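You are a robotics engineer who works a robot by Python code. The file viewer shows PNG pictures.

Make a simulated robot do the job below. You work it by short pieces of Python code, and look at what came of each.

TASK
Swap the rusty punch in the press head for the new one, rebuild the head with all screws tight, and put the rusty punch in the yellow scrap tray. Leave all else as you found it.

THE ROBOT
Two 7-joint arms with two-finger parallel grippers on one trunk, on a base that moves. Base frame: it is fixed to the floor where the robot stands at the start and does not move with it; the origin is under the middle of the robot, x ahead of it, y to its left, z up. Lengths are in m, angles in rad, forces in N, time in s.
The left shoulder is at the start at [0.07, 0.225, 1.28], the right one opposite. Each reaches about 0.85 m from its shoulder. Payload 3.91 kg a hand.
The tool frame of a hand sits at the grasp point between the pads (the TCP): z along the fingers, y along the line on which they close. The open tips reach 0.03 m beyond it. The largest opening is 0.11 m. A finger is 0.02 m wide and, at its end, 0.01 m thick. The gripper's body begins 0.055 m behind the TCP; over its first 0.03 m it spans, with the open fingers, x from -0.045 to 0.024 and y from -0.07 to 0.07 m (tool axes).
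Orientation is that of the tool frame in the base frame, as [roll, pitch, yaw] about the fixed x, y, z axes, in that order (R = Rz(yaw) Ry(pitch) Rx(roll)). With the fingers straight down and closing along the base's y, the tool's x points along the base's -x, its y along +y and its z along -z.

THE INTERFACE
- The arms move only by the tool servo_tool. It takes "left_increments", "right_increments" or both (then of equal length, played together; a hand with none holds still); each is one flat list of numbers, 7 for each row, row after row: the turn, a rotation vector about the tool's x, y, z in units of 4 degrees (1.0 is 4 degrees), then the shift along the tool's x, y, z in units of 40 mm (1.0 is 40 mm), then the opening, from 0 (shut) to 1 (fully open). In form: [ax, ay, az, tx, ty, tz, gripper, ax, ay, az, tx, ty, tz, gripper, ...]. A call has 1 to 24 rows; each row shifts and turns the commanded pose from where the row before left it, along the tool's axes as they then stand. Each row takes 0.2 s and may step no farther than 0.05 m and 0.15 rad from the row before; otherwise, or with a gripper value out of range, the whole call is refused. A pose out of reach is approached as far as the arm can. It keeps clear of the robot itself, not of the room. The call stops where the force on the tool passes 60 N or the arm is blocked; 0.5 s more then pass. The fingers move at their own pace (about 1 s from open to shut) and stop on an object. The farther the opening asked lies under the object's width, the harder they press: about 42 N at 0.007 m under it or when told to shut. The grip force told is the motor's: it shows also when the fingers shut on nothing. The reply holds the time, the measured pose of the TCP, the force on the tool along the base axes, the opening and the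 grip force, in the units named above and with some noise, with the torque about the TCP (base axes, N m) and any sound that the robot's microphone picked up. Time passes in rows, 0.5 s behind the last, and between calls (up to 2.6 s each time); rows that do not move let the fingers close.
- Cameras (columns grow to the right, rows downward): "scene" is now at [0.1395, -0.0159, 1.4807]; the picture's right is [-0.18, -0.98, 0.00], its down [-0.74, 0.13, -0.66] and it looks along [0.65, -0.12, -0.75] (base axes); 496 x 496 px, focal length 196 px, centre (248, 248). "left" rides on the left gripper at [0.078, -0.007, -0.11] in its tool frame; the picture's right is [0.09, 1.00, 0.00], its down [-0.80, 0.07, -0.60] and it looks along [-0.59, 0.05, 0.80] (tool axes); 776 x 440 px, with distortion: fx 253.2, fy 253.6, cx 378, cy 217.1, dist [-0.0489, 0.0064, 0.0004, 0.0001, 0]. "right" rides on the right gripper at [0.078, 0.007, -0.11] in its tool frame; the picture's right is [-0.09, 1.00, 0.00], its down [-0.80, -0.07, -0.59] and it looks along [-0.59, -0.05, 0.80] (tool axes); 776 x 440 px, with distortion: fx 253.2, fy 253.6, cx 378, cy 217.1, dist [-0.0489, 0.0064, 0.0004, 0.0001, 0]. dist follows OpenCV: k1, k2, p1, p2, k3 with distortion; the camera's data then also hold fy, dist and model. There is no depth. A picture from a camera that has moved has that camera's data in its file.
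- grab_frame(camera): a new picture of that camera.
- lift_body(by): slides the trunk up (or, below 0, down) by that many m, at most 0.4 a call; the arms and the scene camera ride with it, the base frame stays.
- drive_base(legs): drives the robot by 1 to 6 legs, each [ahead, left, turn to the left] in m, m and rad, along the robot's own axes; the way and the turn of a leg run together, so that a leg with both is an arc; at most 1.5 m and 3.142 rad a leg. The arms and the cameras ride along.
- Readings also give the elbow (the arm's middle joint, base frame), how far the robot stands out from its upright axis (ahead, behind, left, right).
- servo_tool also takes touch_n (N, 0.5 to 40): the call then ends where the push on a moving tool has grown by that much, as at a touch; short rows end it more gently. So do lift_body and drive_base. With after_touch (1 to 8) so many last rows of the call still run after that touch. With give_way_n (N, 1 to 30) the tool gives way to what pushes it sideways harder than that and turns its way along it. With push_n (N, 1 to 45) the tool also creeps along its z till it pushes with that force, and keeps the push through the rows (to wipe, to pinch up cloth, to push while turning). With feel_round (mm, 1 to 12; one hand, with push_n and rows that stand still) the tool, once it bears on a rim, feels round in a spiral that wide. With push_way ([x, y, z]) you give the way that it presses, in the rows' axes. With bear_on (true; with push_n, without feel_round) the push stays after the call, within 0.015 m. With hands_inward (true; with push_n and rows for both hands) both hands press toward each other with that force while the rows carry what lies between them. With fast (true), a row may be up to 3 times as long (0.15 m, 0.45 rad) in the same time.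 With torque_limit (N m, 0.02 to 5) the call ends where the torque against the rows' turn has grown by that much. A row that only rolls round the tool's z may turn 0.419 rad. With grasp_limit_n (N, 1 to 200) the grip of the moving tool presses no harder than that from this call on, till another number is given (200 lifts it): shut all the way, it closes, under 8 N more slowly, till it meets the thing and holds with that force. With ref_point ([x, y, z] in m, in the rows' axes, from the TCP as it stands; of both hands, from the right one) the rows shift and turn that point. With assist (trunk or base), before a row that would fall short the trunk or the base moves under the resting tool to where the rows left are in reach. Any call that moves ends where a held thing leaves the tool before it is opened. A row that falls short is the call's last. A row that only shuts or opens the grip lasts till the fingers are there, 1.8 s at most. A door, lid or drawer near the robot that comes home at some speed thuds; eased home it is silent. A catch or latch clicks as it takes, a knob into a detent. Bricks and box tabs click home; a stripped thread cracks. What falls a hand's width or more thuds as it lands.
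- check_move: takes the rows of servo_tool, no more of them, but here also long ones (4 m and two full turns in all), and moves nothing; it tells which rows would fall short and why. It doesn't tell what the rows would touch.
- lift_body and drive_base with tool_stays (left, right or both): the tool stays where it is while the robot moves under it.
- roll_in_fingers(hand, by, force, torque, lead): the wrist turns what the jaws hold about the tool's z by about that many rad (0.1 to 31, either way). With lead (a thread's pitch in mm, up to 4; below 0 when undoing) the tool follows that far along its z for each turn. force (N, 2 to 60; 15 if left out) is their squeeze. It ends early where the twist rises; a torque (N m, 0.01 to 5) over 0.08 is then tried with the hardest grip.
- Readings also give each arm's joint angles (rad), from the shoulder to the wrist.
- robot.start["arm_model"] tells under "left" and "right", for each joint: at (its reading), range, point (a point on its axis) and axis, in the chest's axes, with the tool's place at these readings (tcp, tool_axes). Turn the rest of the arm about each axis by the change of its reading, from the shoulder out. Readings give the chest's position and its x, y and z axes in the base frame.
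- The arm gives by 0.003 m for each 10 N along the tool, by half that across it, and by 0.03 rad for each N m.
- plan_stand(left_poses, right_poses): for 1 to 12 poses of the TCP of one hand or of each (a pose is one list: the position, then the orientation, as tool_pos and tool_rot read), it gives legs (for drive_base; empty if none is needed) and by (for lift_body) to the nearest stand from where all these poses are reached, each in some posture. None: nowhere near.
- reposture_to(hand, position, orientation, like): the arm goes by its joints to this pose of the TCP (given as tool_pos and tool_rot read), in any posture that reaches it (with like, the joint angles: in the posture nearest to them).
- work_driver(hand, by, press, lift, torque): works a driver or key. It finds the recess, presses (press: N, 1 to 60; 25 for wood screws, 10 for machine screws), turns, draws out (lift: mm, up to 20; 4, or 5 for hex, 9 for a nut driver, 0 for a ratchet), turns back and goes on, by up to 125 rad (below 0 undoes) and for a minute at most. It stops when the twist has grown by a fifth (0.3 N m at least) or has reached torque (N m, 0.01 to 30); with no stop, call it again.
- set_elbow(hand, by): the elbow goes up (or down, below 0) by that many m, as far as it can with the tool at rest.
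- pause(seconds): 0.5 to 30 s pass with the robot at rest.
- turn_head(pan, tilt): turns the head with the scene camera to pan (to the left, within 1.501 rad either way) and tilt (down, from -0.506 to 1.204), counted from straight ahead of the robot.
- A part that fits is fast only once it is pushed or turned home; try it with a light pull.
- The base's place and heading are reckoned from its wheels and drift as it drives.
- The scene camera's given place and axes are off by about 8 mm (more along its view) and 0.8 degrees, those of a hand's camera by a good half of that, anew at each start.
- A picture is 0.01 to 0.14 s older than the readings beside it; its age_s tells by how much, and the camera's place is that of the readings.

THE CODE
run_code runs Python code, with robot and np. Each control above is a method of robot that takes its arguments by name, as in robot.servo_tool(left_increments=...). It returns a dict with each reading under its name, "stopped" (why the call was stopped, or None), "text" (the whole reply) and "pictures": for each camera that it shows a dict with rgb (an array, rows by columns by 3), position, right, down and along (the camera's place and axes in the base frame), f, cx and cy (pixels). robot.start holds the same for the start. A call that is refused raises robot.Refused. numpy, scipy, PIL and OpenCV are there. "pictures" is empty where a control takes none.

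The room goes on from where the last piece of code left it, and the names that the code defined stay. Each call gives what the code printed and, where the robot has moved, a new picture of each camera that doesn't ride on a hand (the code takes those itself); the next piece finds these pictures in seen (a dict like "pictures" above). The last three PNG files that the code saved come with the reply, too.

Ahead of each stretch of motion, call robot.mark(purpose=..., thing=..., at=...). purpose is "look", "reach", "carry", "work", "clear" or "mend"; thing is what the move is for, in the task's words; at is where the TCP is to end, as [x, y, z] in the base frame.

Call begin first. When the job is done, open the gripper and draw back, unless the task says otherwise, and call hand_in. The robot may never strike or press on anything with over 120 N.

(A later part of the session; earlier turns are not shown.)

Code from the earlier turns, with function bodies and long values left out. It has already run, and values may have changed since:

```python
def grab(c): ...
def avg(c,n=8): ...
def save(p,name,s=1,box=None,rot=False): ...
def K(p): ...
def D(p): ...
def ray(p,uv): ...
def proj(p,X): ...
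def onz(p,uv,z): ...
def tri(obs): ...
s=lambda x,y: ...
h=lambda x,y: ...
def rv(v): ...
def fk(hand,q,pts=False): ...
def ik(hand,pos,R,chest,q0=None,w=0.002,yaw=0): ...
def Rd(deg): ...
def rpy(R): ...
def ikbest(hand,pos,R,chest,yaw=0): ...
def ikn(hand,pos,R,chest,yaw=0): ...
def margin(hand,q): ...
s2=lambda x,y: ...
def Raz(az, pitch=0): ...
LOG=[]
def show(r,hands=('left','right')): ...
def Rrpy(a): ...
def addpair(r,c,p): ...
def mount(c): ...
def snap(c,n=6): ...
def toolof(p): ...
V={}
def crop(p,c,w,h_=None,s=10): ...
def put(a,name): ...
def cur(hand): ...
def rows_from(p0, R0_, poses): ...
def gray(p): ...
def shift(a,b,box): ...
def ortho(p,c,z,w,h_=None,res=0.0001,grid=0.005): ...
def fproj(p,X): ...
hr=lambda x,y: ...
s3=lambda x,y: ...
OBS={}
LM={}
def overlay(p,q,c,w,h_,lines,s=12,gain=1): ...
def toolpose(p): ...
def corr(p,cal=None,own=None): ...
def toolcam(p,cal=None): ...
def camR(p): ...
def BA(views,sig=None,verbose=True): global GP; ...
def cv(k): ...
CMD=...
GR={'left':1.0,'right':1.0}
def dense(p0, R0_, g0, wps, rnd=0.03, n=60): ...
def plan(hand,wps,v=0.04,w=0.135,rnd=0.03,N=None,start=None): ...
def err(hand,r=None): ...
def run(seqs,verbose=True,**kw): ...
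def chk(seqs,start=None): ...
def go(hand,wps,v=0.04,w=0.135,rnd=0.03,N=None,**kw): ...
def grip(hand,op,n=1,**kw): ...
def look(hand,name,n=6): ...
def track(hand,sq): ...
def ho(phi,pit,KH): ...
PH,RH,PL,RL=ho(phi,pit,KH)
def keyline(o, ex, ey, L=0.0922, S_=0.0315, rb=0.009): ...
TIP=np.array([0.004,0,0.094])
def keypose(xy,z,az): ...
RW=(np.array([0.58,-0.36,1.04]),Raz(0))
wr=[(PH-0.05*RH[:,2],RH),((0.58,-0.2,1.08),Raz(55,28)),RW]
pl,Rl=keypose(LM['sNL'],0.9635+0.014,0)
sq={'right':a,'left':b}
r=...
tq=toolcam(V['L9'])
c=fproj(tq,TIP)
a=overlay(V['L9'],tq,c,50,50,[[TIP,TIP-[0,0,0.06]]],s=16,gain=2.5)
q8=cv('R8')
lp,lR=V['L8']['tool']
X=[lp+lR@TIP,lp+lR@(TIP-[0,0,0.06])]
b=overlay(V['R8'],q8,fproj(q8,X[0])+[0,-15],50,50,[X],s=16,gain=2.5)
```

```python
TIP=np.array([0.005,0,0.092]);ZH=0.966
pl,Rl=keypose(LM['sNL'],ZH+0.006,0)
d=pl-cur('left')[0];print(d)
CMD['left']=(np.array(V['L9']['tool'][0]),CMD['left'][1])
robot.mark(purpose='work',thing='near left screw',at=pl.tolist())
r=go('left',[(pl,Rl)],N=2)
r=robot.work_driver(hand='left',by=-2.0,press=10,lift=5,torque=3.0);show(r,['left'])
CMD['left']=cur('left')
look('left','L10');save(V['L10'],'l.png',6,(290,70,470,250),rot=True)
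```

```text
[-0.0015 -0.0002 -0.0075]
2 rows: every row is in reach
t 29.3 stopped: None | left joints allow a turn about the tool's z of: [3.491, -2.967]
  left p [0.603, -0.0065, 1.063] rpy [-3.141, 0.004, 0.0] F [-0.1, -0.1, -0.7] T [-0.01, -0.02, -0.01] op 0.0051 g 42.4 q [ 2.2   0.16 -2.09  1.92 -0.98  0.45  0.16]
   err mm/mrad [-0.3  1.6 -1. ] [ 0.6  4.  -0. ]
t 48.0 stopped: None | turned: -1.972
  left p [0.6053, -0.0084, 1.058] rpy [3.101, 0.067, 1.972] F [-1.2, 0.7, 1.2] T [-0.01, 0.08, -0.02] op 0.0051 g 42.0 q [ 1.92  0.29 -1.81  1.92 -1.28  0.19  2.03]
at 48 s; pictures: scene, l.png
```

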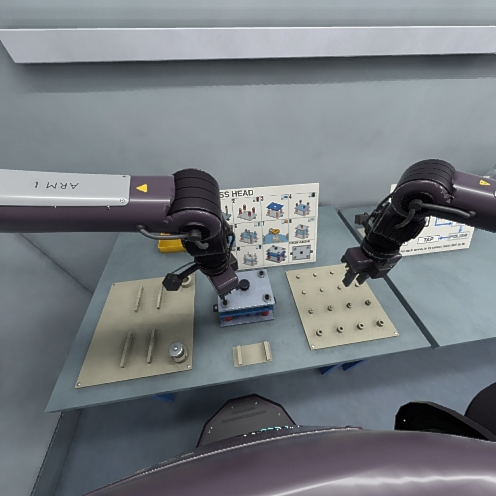

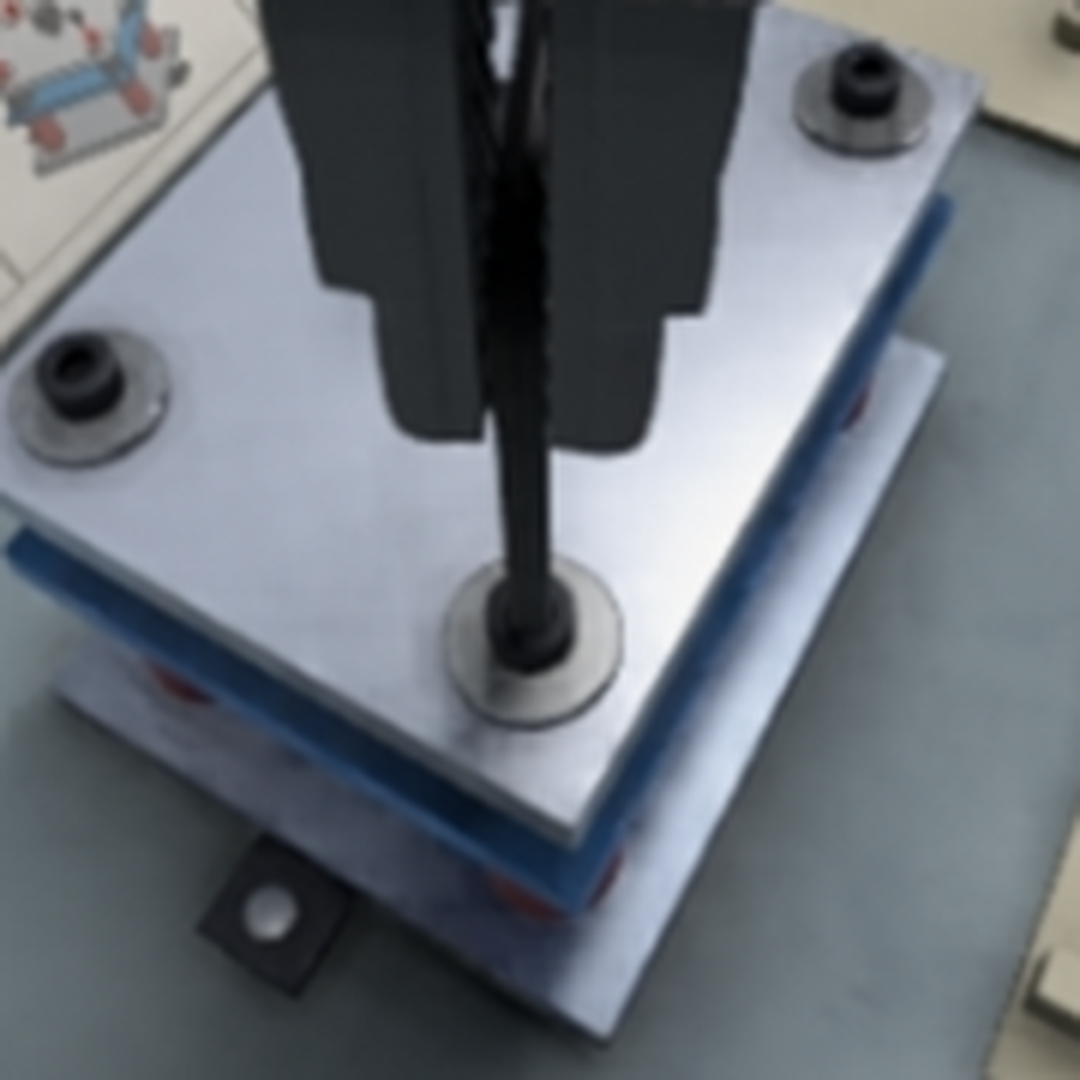

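```python
print(r['text']);print({k:v for k,v in r.items() if not k.startswith(('left_','right_','text','pictures'))})
q=cv('L10');t,R=V['L10']['tool'];print('tip',t+R@TIP,'z axis',R[:,2])
tq=toolcam(V['L10']);c=fproj(tq,TIP)
def circ(c,r_,n=40): return [np.array(c)+r_*np.array([np.cos(a),np.sin(a),0]) for a in np.linspace(0,2*np.pi,n)]
a=overlay(V['L10'],tq,c,50,50,[[TIP,TIP-[0,0,0.06]]],s=16,gain=3)
b=overlay(V['L10'],q,c,50,50,[circ([*LM['sNL'][:2],ZH],0.006),circ([*LM['sNL'][:2],ZH-0.0085],0.013)],s=16,gain=2)
put(np.hstack([a,b]),'a.png')
put(np.vstack([np.hstack([np.clip(ortho(cv(k),LM[n],ZH,0.032,res=0.00008,grid=0)*2.5,0,255) for k,n in row]) for row in ([('L1','sNL'),('L6','sNL'),('R6','sNL'),('L9','sFL')],[('L1','sFL'),('L9','sFR'),('L9','sNR'),('R2','sNR')])]),'b.png')
```

```text
time_s: 48.0
left_tool_pos: [0.6053, -0.0084, 1.058]
left_tool_rot: [3.101, 0.067, 1.972]
left_force: [-1.2, 0.7, 1.2]
left_wrist_torque: [-0.01, 0.08, -0.02]
left_opening: 0.0051
left_gripper_force: 42.0
left_joint angles: [1.915, 0.291, -1.812, 1.92, -1.283, 0.194, 2.032]
left_elbow: [0.5455, 0.2856, 1.3813]
right_tool_pos: [0.5799, -0.361, 1.0397]
right_tool_rot: [-3.14, -0.004, -0.004]
right_force: [-0.5, 0.6, 0.1]
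right_wrist_torque: [0.03, -0.01, 0.01]
right_opening: 0.0295
right_gripper_force: 0.1
right_joint angles: [2.239, 1.347, -2.246, 2.11, -1.477, 0.103, -0.848]
right_elbow: [0.3411, -0.5214, 1.3304]
trunk travel left (down, up): [-0.783, 0.157]
robot x, y, heading: [0.1985, -0.0097, 0.0]
stands out: [0.484, 0.265, 0.353, 0.589]
chest position: [0.2034, -0.0104, 1.289]
chest axes: [[1.0, -0.0005, -0.0034], [0.0005, 1.0, 0.0015], [0.0034, -0.0015, 1.0]]
head pan, tilt: [-0.18, 0.845]
turned: -1.972
{'stopped': None, 'time_s': 48.0, 'trunk travel left (down, up)': [-0.783, 0.157], 'robot x, y, heading': [0.1985, -0.0097, 0.0], 'stands out': [0.484, 0.265, 0.353, 0.589], 'chest position': [0.2034, -0.0104, 1.289], 'chest axes': [[1.0, -0.0005, -0.0034], [0.0005, 1.0, 0.0015], [0.0034, -0.0015, 1.0]], 'head pan, tilt': [-0.18, 0.845], 'turned': -1.972}
tip [ 0.6085 -0.0078  0.9657] z axis [ 0.0608 -0.0435 -0.9972]
at 48 s; pictures: a.png, b.png
```

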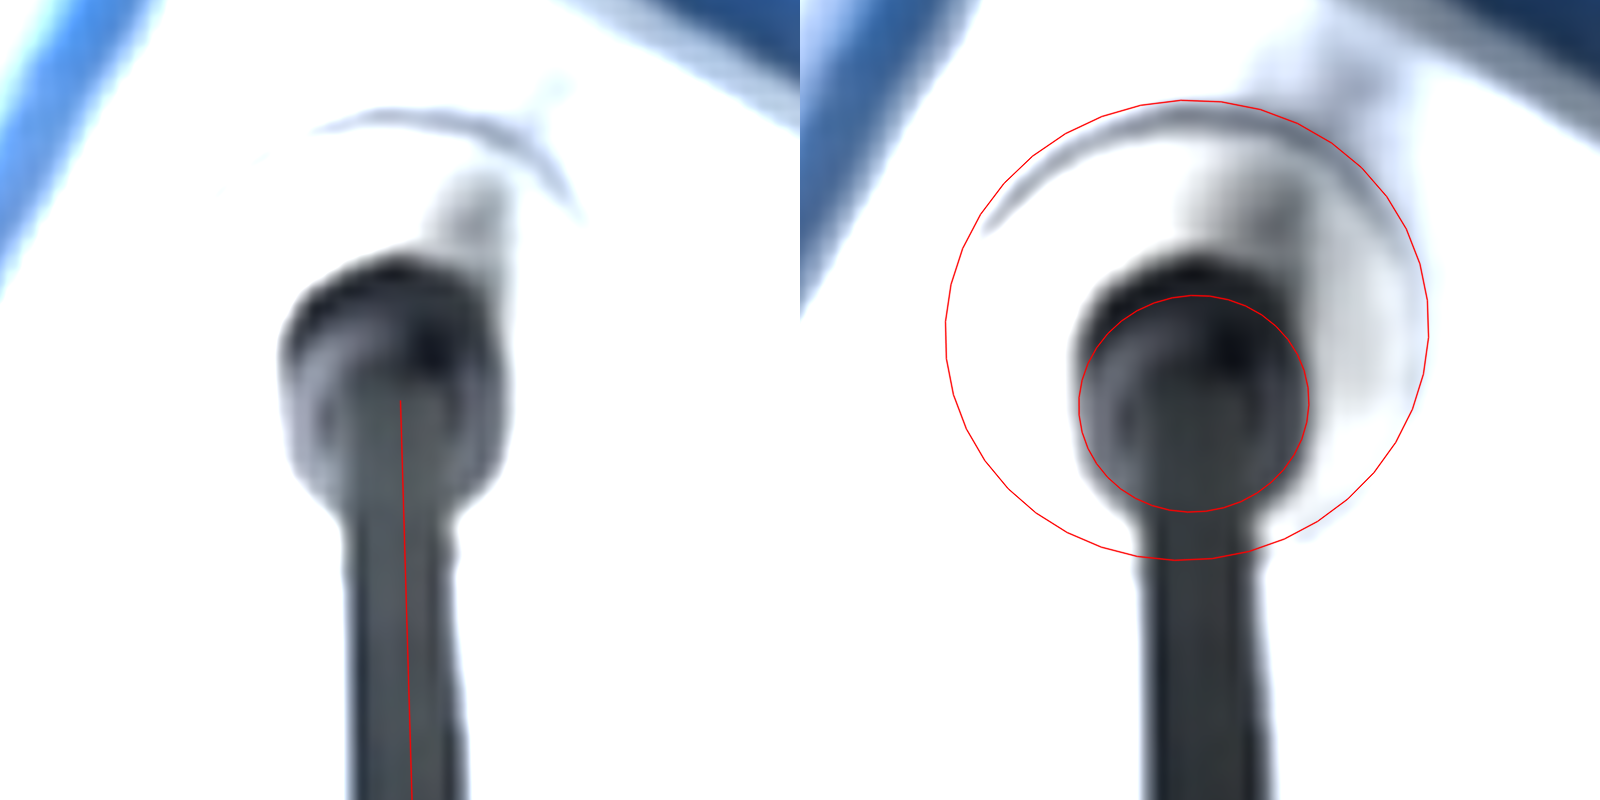

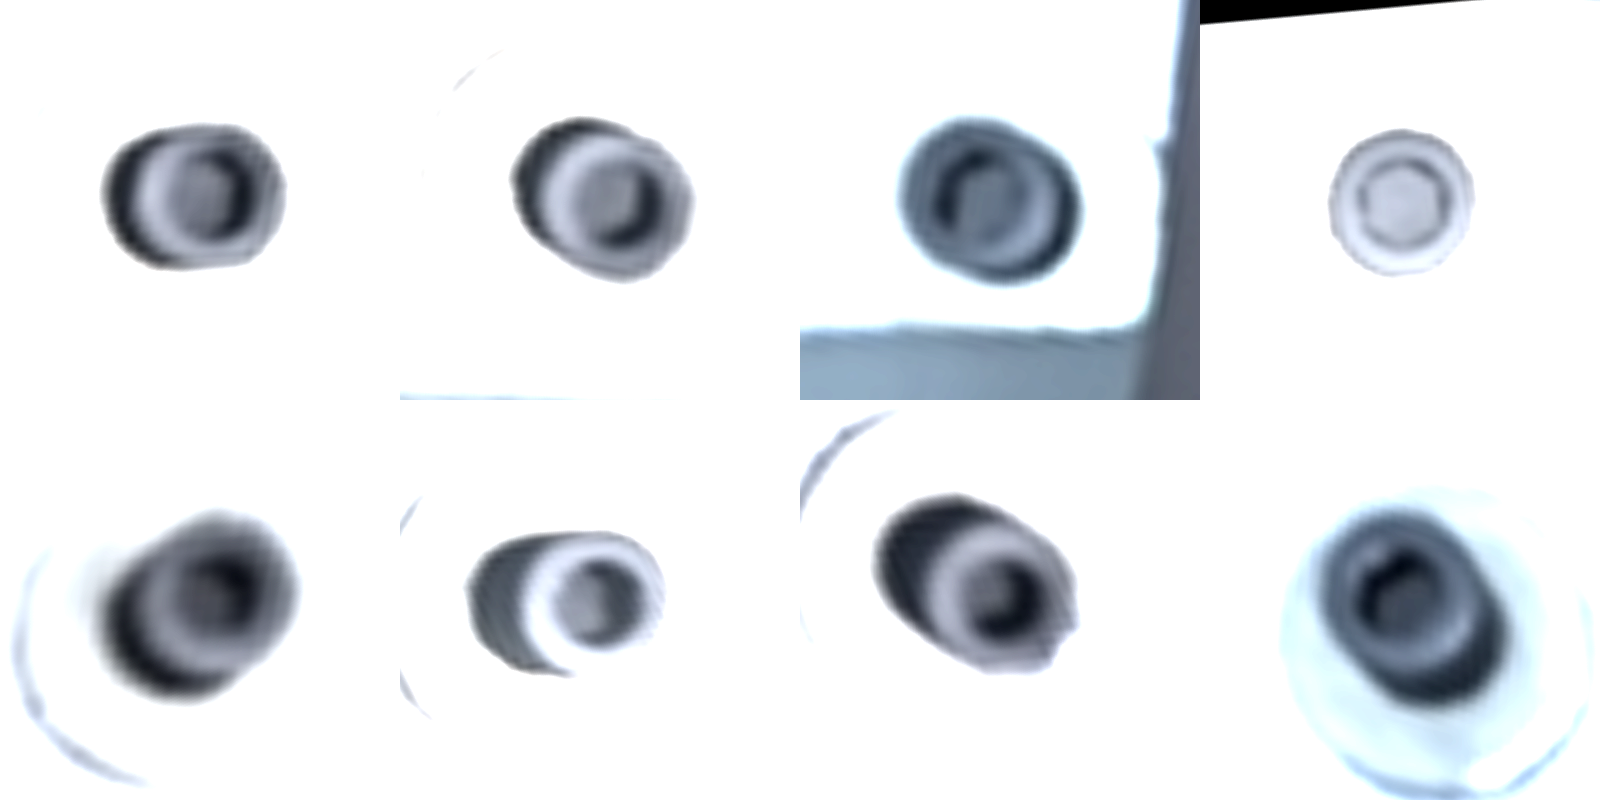

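```python
def enh(a,lo=0,hi=110,g=0.8): return np.clip((np.asarray(a,float)-lo)/(hi-lo),0,1)**g*255
V['L10']['rgb']=snap('left',30)['rgb']
put(np.hstack([enh(crop(V[k],(381,195),50,130,10)) for k in ('L8','L9','L10')]),'a.png')
```

```text
at 48 s; pictures: a.png
```

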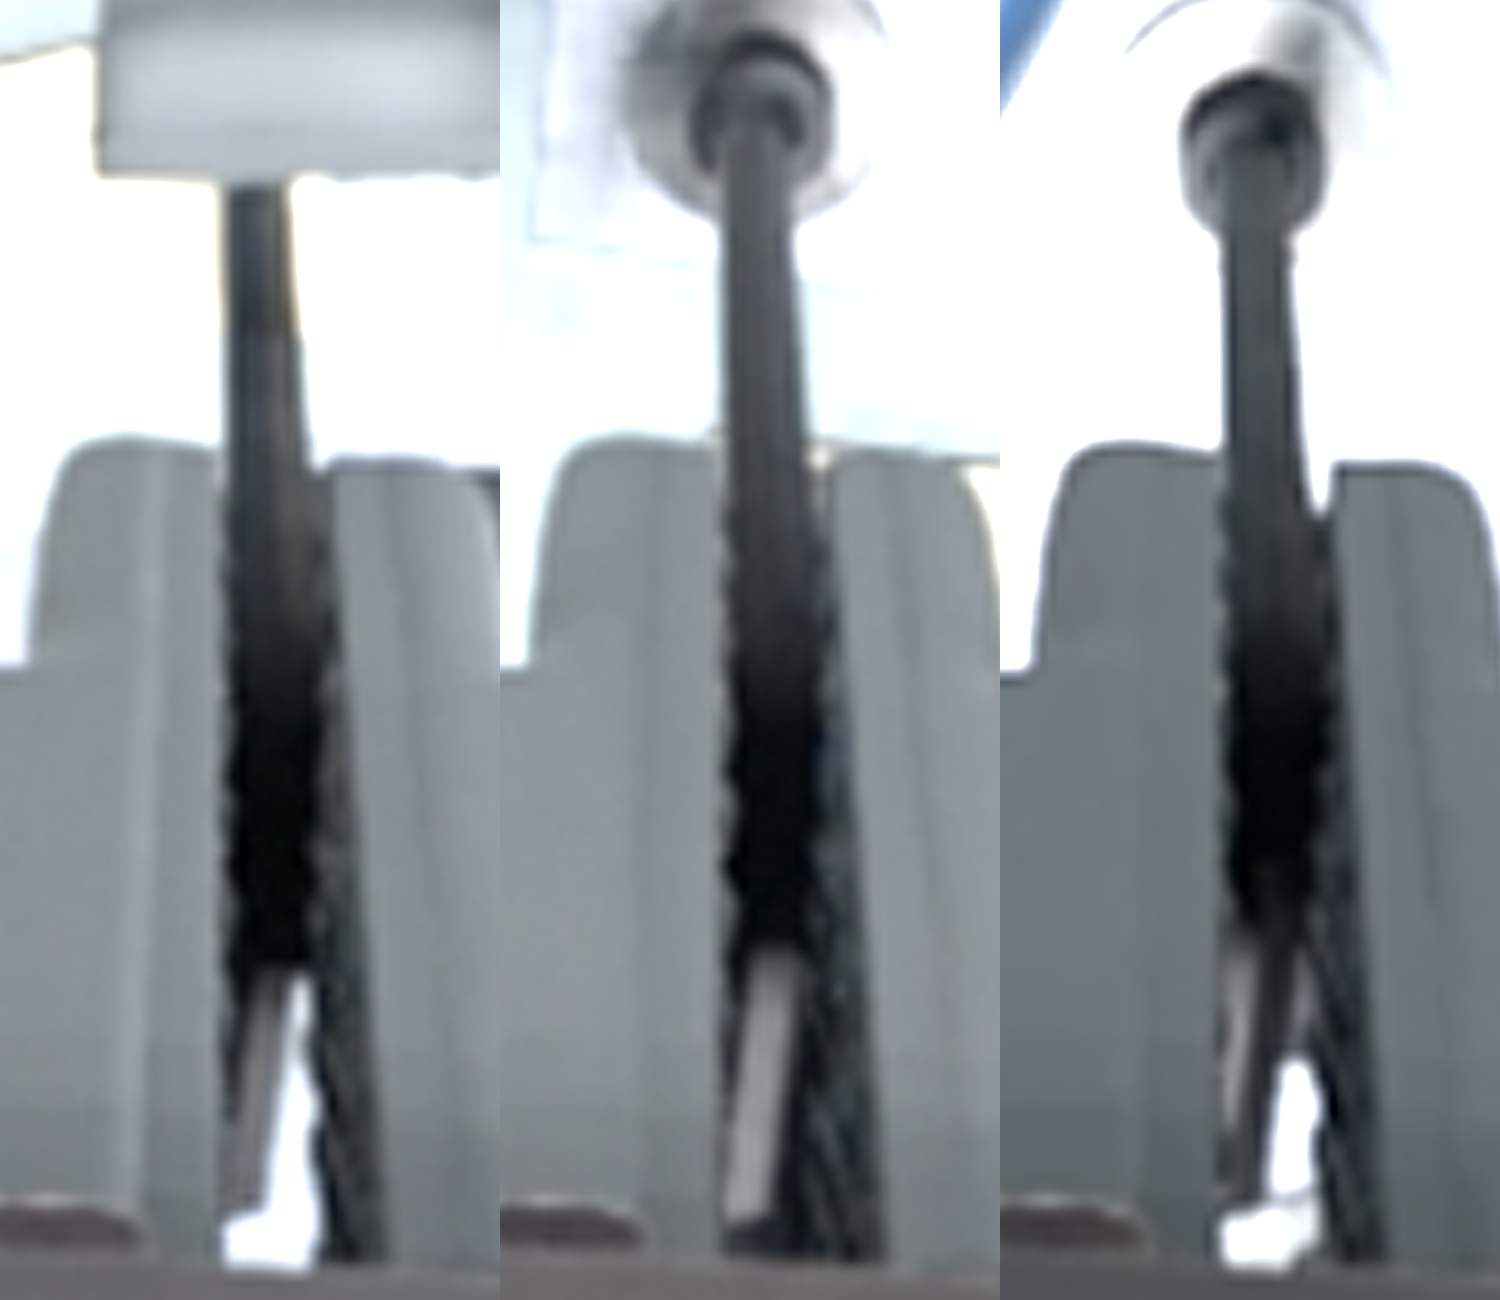

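```python
TIP=np.array([0.005,0,0.094])
p0,R0_=CMD['left']=V['L10']['tool']
pl,Rl=keypose(LM['sFL'],ZH+0.005,-20)
robot.mark(purpose='carry',thing='hex key to the far left screw',at=pl.tolist())
r=go('left',[(p0+[0,0,0.014],R0_),keypose((LM['sNL']+LM['sFL'])/2,ZH+0.025,45),keypose(LM['sFL'],ZH+0.018,-10),(pl,Rl)],rnd=[0.005,0.03,0.008])
look('left','L11',16)
def showkey(k,n,name='a.png'):
    q=corr(V[k]);tq=toolcam(V[k]);c=fproj(tq,TIP);t,R=V[k]['tool'];print('tip',t+R@TIP,'screw',LM[n])
    p=dict(V[k]);p['rgb']=enh(p['rgb'],0,170,0.7)
    a=overlay(p,tq,c,44,44,[[TIP,TIP-[0,0,0.06]]],s=16)
    b=overlay(p,q,c,44,44,[circ([*LM[n][:2],ZH],0.0062),circ([*LM[n][:2],ZH-0.0085],0.013)],s=16)
    put(np.hstack([a,b]),name)
showkey('L11','sFL')
save(V['L11'],'l.png',2,rot=True)
```

```text
20 rows: every row is in reach
t 52.5 stopped: None | left joints allow a turn about the tool's z of: [2.793, -3.665]
  left p [0.6884, -0.0097, 1.0657] rpy [3.137, -0.003, -0.356] F [0.2, -0.3, -0.3] T [0.03, -0.01, -0.04] op 0.0051 g 41.9 q [ 2.17  0.06 -2.22  1.6  -0.93  0.58 -0.39]
   err mm/mrad [ 0.6 -0.2  0.7] [-5.3 -1.2 -6.9]
tip [ 0.6937 -0.0127  0.9711] screw [ 0.6925 -0.0112  0.9661]
at 52 s; pictures: scene, a.png, l.png
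```

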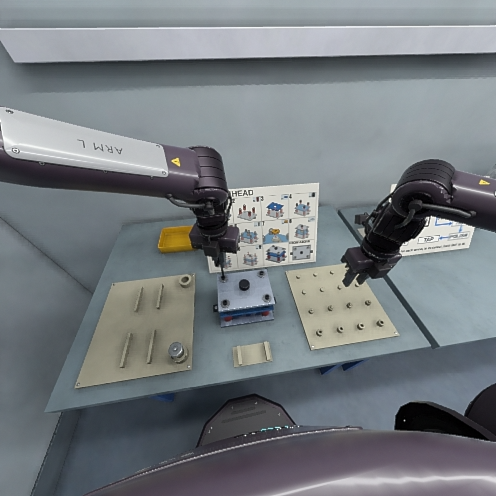

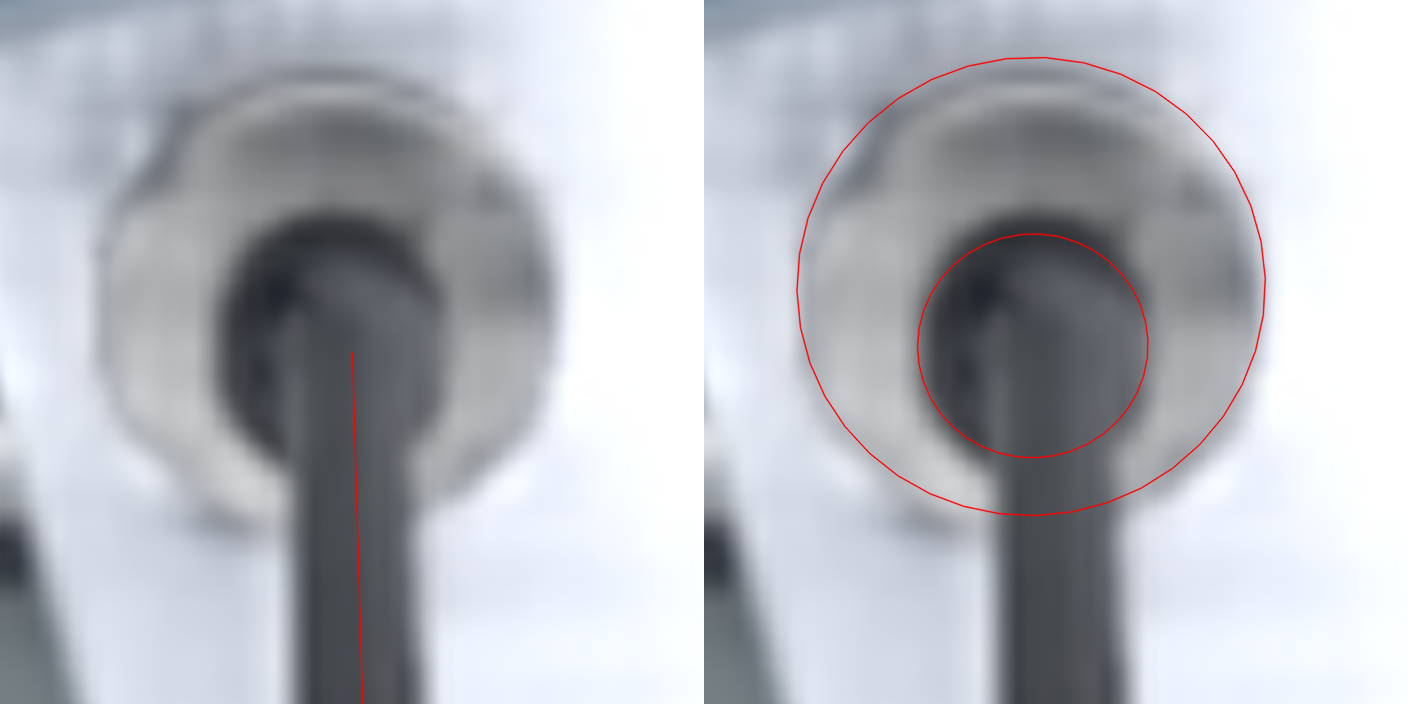

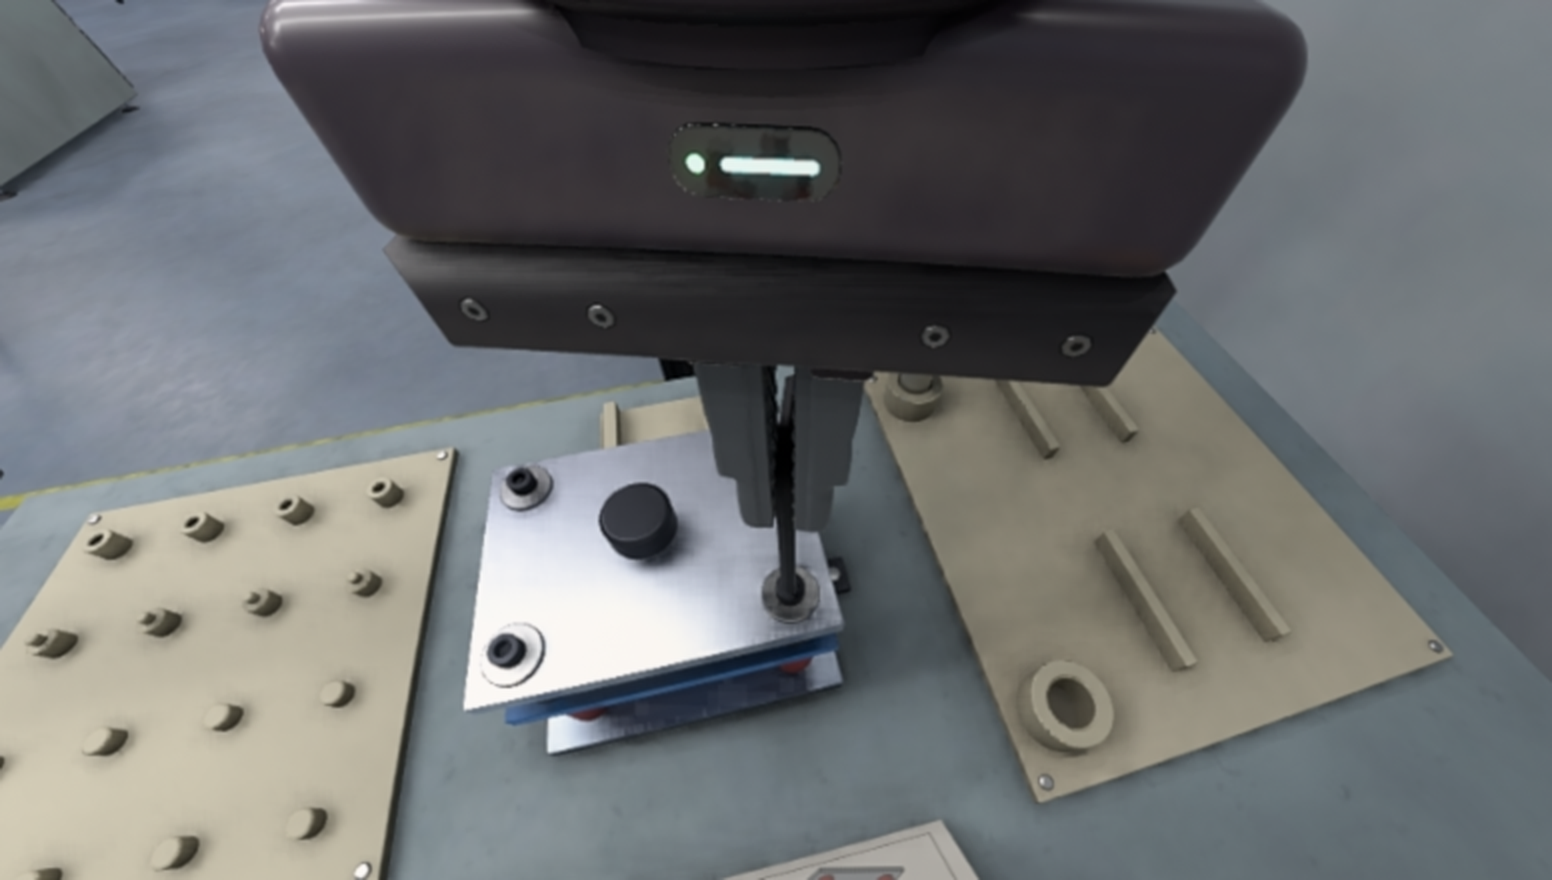

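```python
def setcmd(hand,k): CMD[hand]=(V[k]['tool'][0].copy(),CMD[hand][1])
setcmd('left','L11')
xy=LM['sFL'][:2]+[-0.0003,0]
robot.mark(purpose='work',thing='far left screw',at=keypose(xy,ZH-0.003,0)[0].tolist())
seq=[(*keypose(xy,z,a),0) for z,a in [(ZH+0.004,-13),(ZH+0.003,-6),(ZH+0.002,0)]+[(ZH+0.002-0.001*i,0) for i in range(1,9)]]
r=run({'left':seq},touch_n=4)
look('left','L12',16);showkey('L12','sFL')
```

```text
t 55.2 stopped: stopped in row 11 (left hand): the force on the tool changed by as much as was asked; the commanded pose now lies on the row's line, as far along as the tool got | left joints allow a turn about the tool's z of: [3.142, -3.316] / stopped in row 11 (left hand): the force on the tool changed by as much as was asked; the commanded pose now lies on the row's line, as far along as the tool got
  left p [0.6875, -0.0112, 1.0578] rpy [3.14, 0.002, -0.003] F [-0.8, 0.2, 0.5] T [0.02, 0.01, -0.01] op 0.0051 g 42.6 q [ 2.12  0.07 -2.18  1.58 -0.99  0.54 -0.07]
   err mm/mrad [ 0.3 -0.   3.8] [-1.6  2.  -3. ]
tip [ 0.6926 -0.0115  0.9634] screw [ 0.6925 -0.0112  0.9661]
at 55 s; pictures: scene, a.png
```

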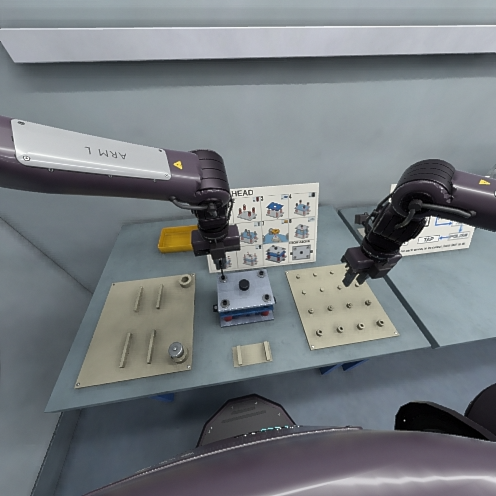

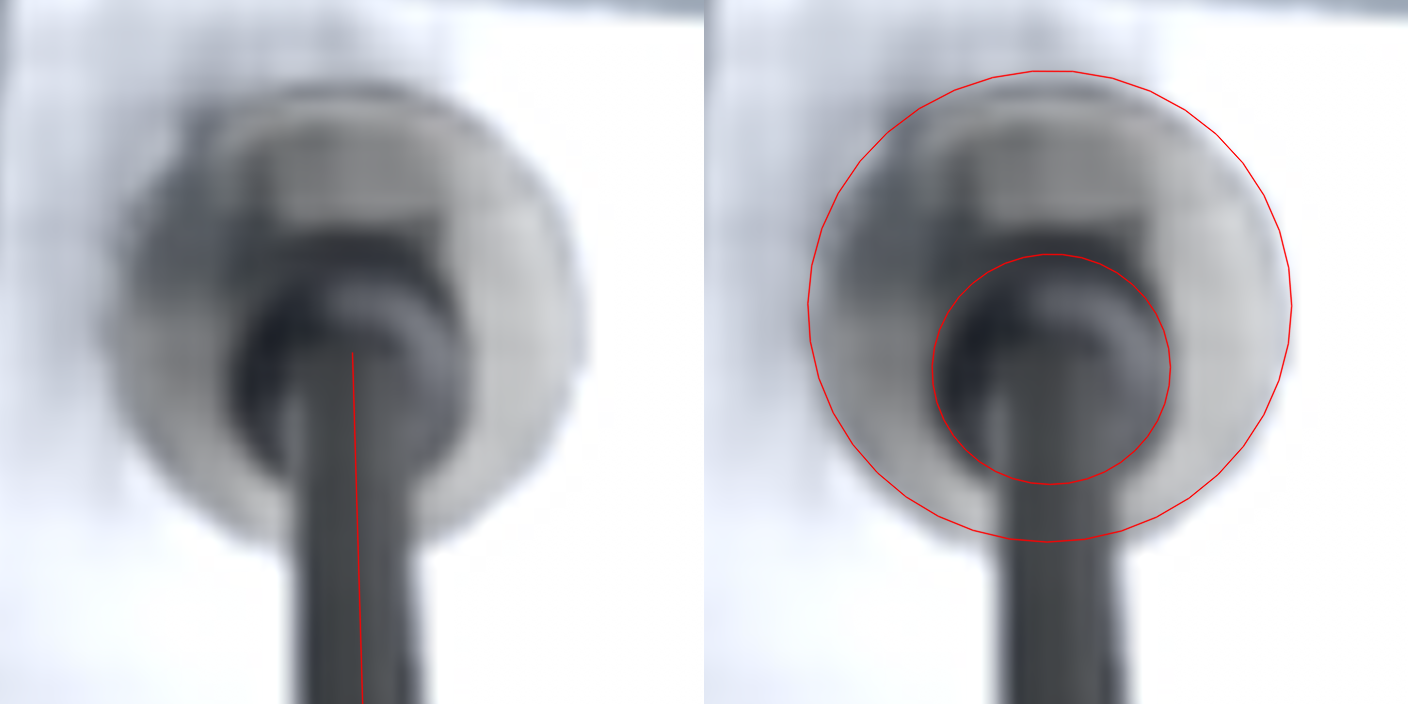

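```python
def twist(hand,deg,n,ref=None,verbose=False,**kw):
    # deg>0: clockwise seen from above (about the tool's z)
    g=GR[hand]
    if ref is not None: kw['ref_point']=[float(x) for x in ref]
    r=robot.servo_tool(**{hand+'_increments':[0,0,deg/n/4,0,0,0,g]*n},**kw);LOG.append(r)
    CMD[hand]=cur(hand);p,R=CMD[hand]
    print('az %.1f'%np.degrees(np.arctan2(R[1,0],R[0,0])),'pt',np.round(p+R@(ref if ref is not None else np.zeros(3)),4),'F',r[hand+'_force'],'T',r[hand+'_wrist_torque'],'op',r[hand+'_opening'],(r['stopped'] or '')[:110],[l for l in r['text'].split('\n') if 'sound' in l or 'heard' in l])
    return r
r=twist('left',-30,8,TIP,push_n=6,torque_limit=0.25);print(r['text'][-400:])
```

```text
az 29.7 pt [ 0.6924 -0.0121  0.9634] F [-0.9, -0.3, 4.2] T [0.03, 0.04, -0.08] op 0.0051  []
, -0.845]
right_elbow: [0.3397, -0.5198, 1.3359]
left joints allow a turn about the tool's z of: [3.665, -2.793]
trunk travel left (down, up): [-0.783, 0.157]
robot x, y, heading: [0.1985, -0.0097, 0.0]
stands out: [0.579, 0.265, 0.303, 0.59]
chest position: [0.2032, -0.0109, 1.2886]
chest axes: [[1.0, -0.0007, -0.0032], [0.0007, 1.0, 0.0019], [0.0032, -0.0019, 1.0]]
head pan, tilt: [-0.18, 0.845]
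at 58 s; pictures: scene
```

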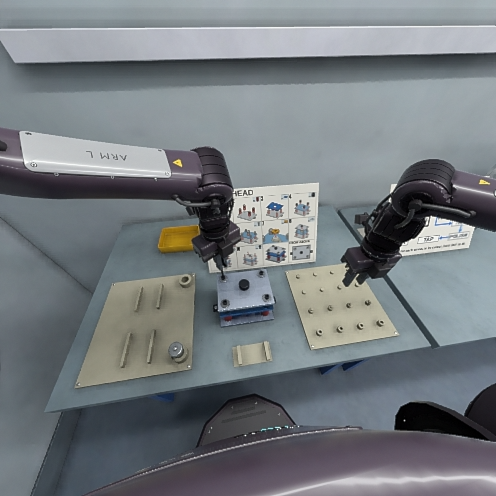

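```python
for i in range(3):
    r=twist('left',-10,3,TIP,push_n=6,torque_limit=0.6)
    if r['stopped']: break
look('left','L13',16);showkey('L13','sFL')
```

```text
az 39.5 pt [ 0.6924 -0.0106  0.9636] F [-1.7, 0.0, 5.8] T [0.05, 0.05, -0.09] op 0.0051  []
az 49.6 pt [ 0.6925 -0.0106  0.9636] F [0.9, -0.6, 5.4] T [0.06, -0.03, -0.07] op 0.0051  []
az 59.8 pt [ 0.6928 -0.012   0.9632] F [-0.1, 0.3, 6.0] T [0.05, 0.05, -0.02] op 0.0051  []
tip [ 0.6924 -0.0112  0.9633] screw [ 0.6925 -0.0112  0.9661]
at 61 s; pictures: scene, a.png
```

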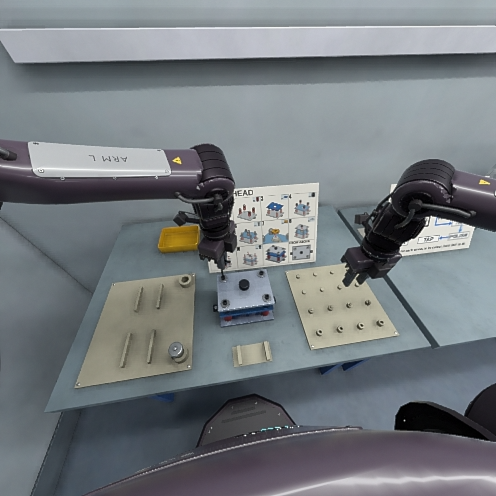

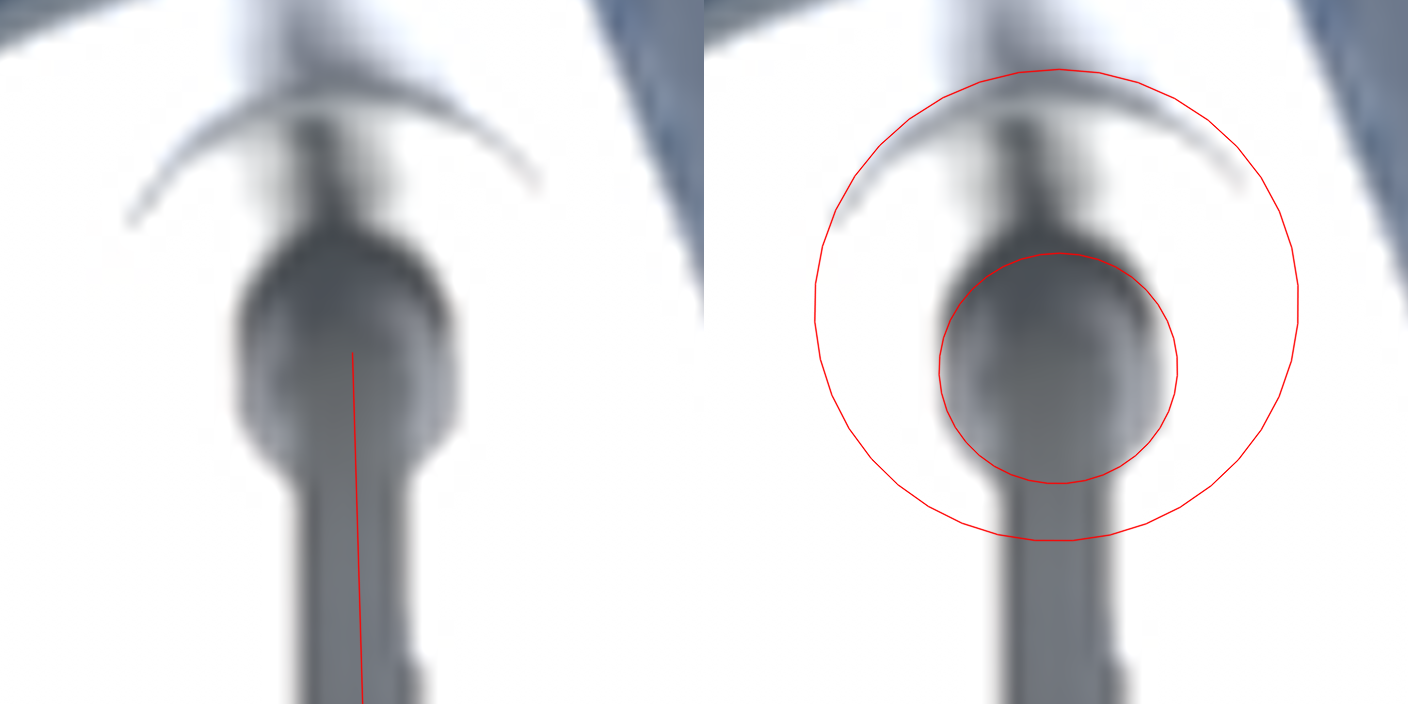

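```python
r=robot.servo_tool(left_increments=[0,0,-1.5,0,0,0,0]*4+[0,0,-1.5,0,0.05,-0.02,0]+[0,0,0,0,0,0,0]*3,ref_point=TIP.tolist());show(r,['left'])
CMD['left']=cur('left');p,R=CMD['left'];print(p+R@TIP,R.T@np.array(r['left_force']),R.T@np.array(r['left_wrist_torque']))
```

```text
t 62.5 stopped: None | left joints allow a turn about the tool's z of: [4.712, -1.745]
  left p [0.6937, -0.0154, 1.0567] rpy [-3.138, 0.008, 1.567] F [-2.8, -1.0, 5.3] T [0.05, 0.19, -0.05] op 0.0051 g 42.0 q [ 1.95  0.12 -1.97  1.48 -1.25  0.4   1.35]
[ 0.6934 -0.0112  0.9627] [-1.053  -2.8152 -5.2817] [0.1906 0.0495 0.0483]
at 63 s; pictures: scene
```

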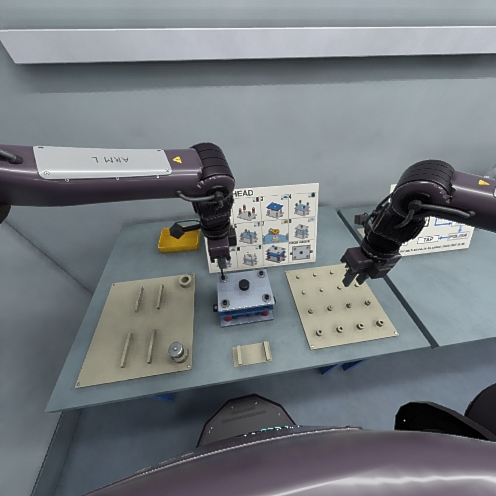

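```python
def keyhop(n0,n1,az1,zend=0.005):
    p0,R0_=CMD['left'];az0=np.degrees(np.arctan2(R0_[1,0],R0_[0,0]))
    pl,Rl=keypose(LM[n1],ZH+zend,az1)
    robot.mark(purpose='carry',thing='hex key to the next screw',at=pl.tolist())
    return go('left',[(p0+[0,0,0.014],R0_),keypose((LM[n0]+LM[n1])/2,ZH+0.025,(az0+az1)/2),keypose(LM[n1],ZH+0.018,az1+0.08*(az0-az1)),(pl,Rl)],rnd=[0.005,0.03,0.008])
keyhop('sFL','sFR',0)
look('left','L14',16);showkey('L14','sFR')
def hexviews(items,name='b.png'):
    ims=[]
    for k,n in items:
        im=ortho(corr(V[k]),LM[n],ZH,0.018,res=0.00005,grid=0).astype(float).mean(2)
        c=im[100:260,100:260];ims.append(np.clip((im-c.min())/(c.max()-c.min()),0,1)*255)
    put(np.hstack(ims),name)
hexviews([('L9','sFL'),('L14','sFL'),('L9','sFR'),('L11','sFR'),('L12','sFR')])
```

```text
14 rows: every row is in reach
t 65.8 stopped: None | left joints allow a turn about the tool's z of: [0.175, -3.142]
  left p [0.6823, -0.1336, 1.0631] rpy [-3.138, -0.002, 0.002] F [0.5, 0.0, -0.3] T [0.01, -0.03, -0.01] op 0.0051 g 42.4 q [ 2.11 -0.3  -2.17  1.24 -0.98  0.72  0.04]
   err mm/mrad [-0.4 -2.1 -1.9] [ 3.6 -2.   2. ]
tip [ 0.6886 -0.1331  0.9697] screw [ 0.6877 -0.1315  0.9656]
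at 66 s; pictures: scene, a.png, b.png
```

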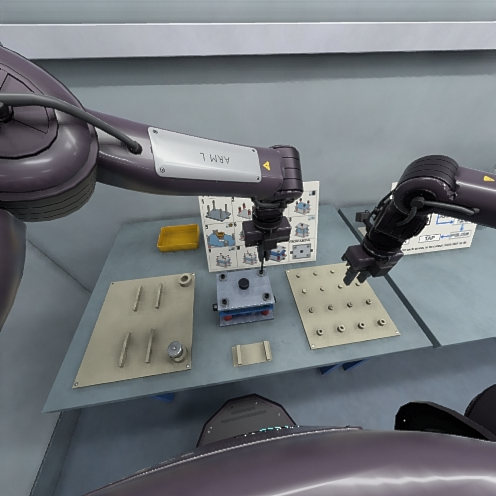

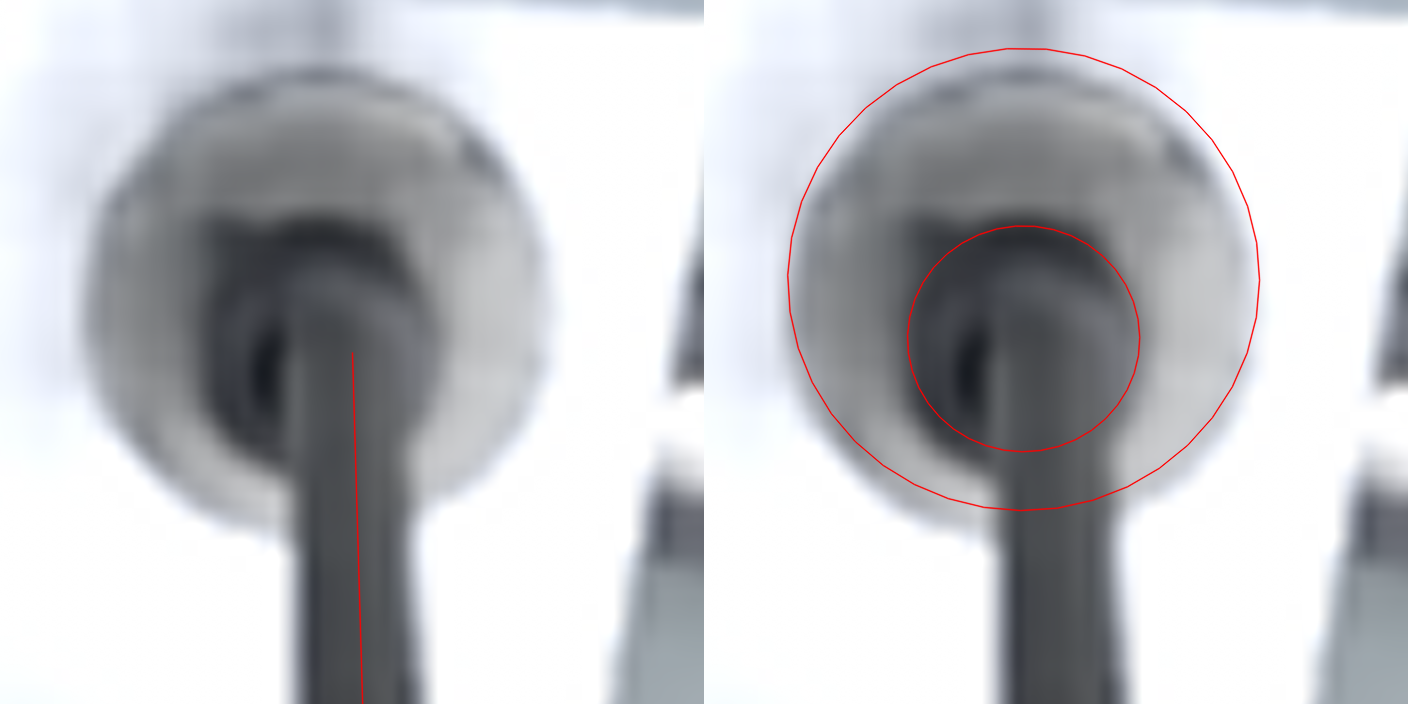

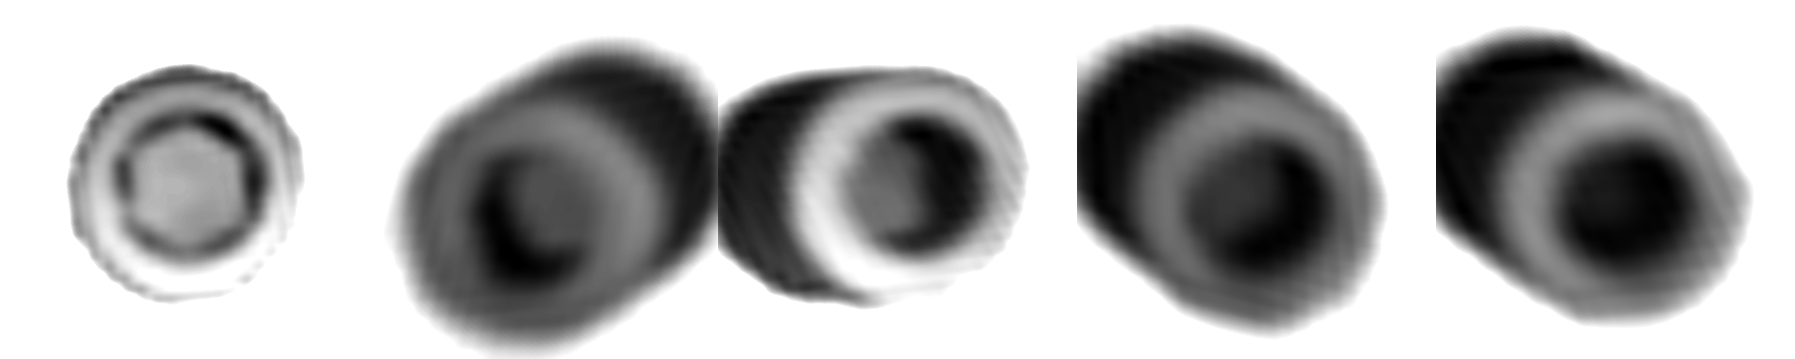

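```python
def keyin(k,n,az,dxy=(0,0)):
    setcmd('left',k);xy=LM[n][:2]+dxy
    p,R=CMD['left'];z0=(p+R@TIP)[2]
    seq=[(*keypose(xy,z,az),0) for z in [z0-0.001]+list(np.arange(z0-0.0022,0.9595,-0.0012))]
    robot.mark(purpose='work',thing='screw',at=keypose(xy,0.9635,az)[0].tolist())
    r=run({'left':seq},verbose=False,touch_n=4);p,R=cur('left');CMD['left']=(p,R);print('in',p+R@TIP,r['left_force'],(r['stopped'] or '')[:30]);return r
keyin('L14','sFR',0,(-0.0004,0))
for i in range(5):
    r=twist('left',-6,2,TIP,push_n=6,torque_limit=0.6)
    if r['stopped']: break
r=twist('left',-15,3,TIP,push_n=6,torque_limit=0.6)
r=twist('left',-45,7,TIP,push_n=6,torque_limit=0.6)
look('left','L15',16);showkey('L15','sFR')
hexviews([('L9','sFL'),('L15','sFL'),('L15','sNL'),('L6','sNL')])
```

```text
in [ 0.6868 -0.1314  0.9669] [-0.5, -0.9, -0.2] stopped in row 5 (left hand): 
az 5.9 pt [ 0.6867 -0.1316  0.9667] F [-0.5, -1.4, 5.4] T [-0.13, 0.04, -0.12] op 0.0051  []
az 11.6 pt [ 0.6879 -0.1315  0.9675] F [-0.8, -2.5, 4.2] T [-0.2, -0.01, -0.12] op 0.0051  []
az 18.0 pt [ 0.6862 -0.1304  0.9662] F [-0.3, -1.3, 6.1] T [-0.13, 0.02, -0.13] op 0.0051  []
az 23.9 pt [ 0.6878 -0.1314  0.9676] F [0.6, -2.1, 5.6] T [-0.15, 0.03, -0.09] op 0.0051  []
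az 29.8 pt [ 0.6879 -0.1317  0.9676] F [-1.5, -1.7, 5.5] T [-0.19, 0.09, -0.08] op 0.0051  []
az 44.9 pt [ 0.6878 -0.1312  0.967 ] F [-1.0, -2.3, 6.2] T [-0.18, 0.11, -0.1] op 0.0051  []
az 90.0 pt [ 0.688  -0.1311  0.9665] F [-0.4, -3.8, 3.9] T [-0.26, 0.0, -0.01] op 0.0051  []
tip [ 0.688  -0.1305  0.9664] screw [ 0.6877 -0.1315  0.9656]
code39:13: RuntimeWarning: invalid value encountered in divide
  c=im[100:260,100:260];ims.append(np.clip((im-c.min())/(c.max()-c.min()),0,1)*255)
code11:6: RuntimeWarning: invalid value encountered in cast
  def put(a,name): Image.fromarray(np.clip(a,0,255).astype(np.uint8)).save(name)
at 75 s; pictures: scene, a.png, b.png
```

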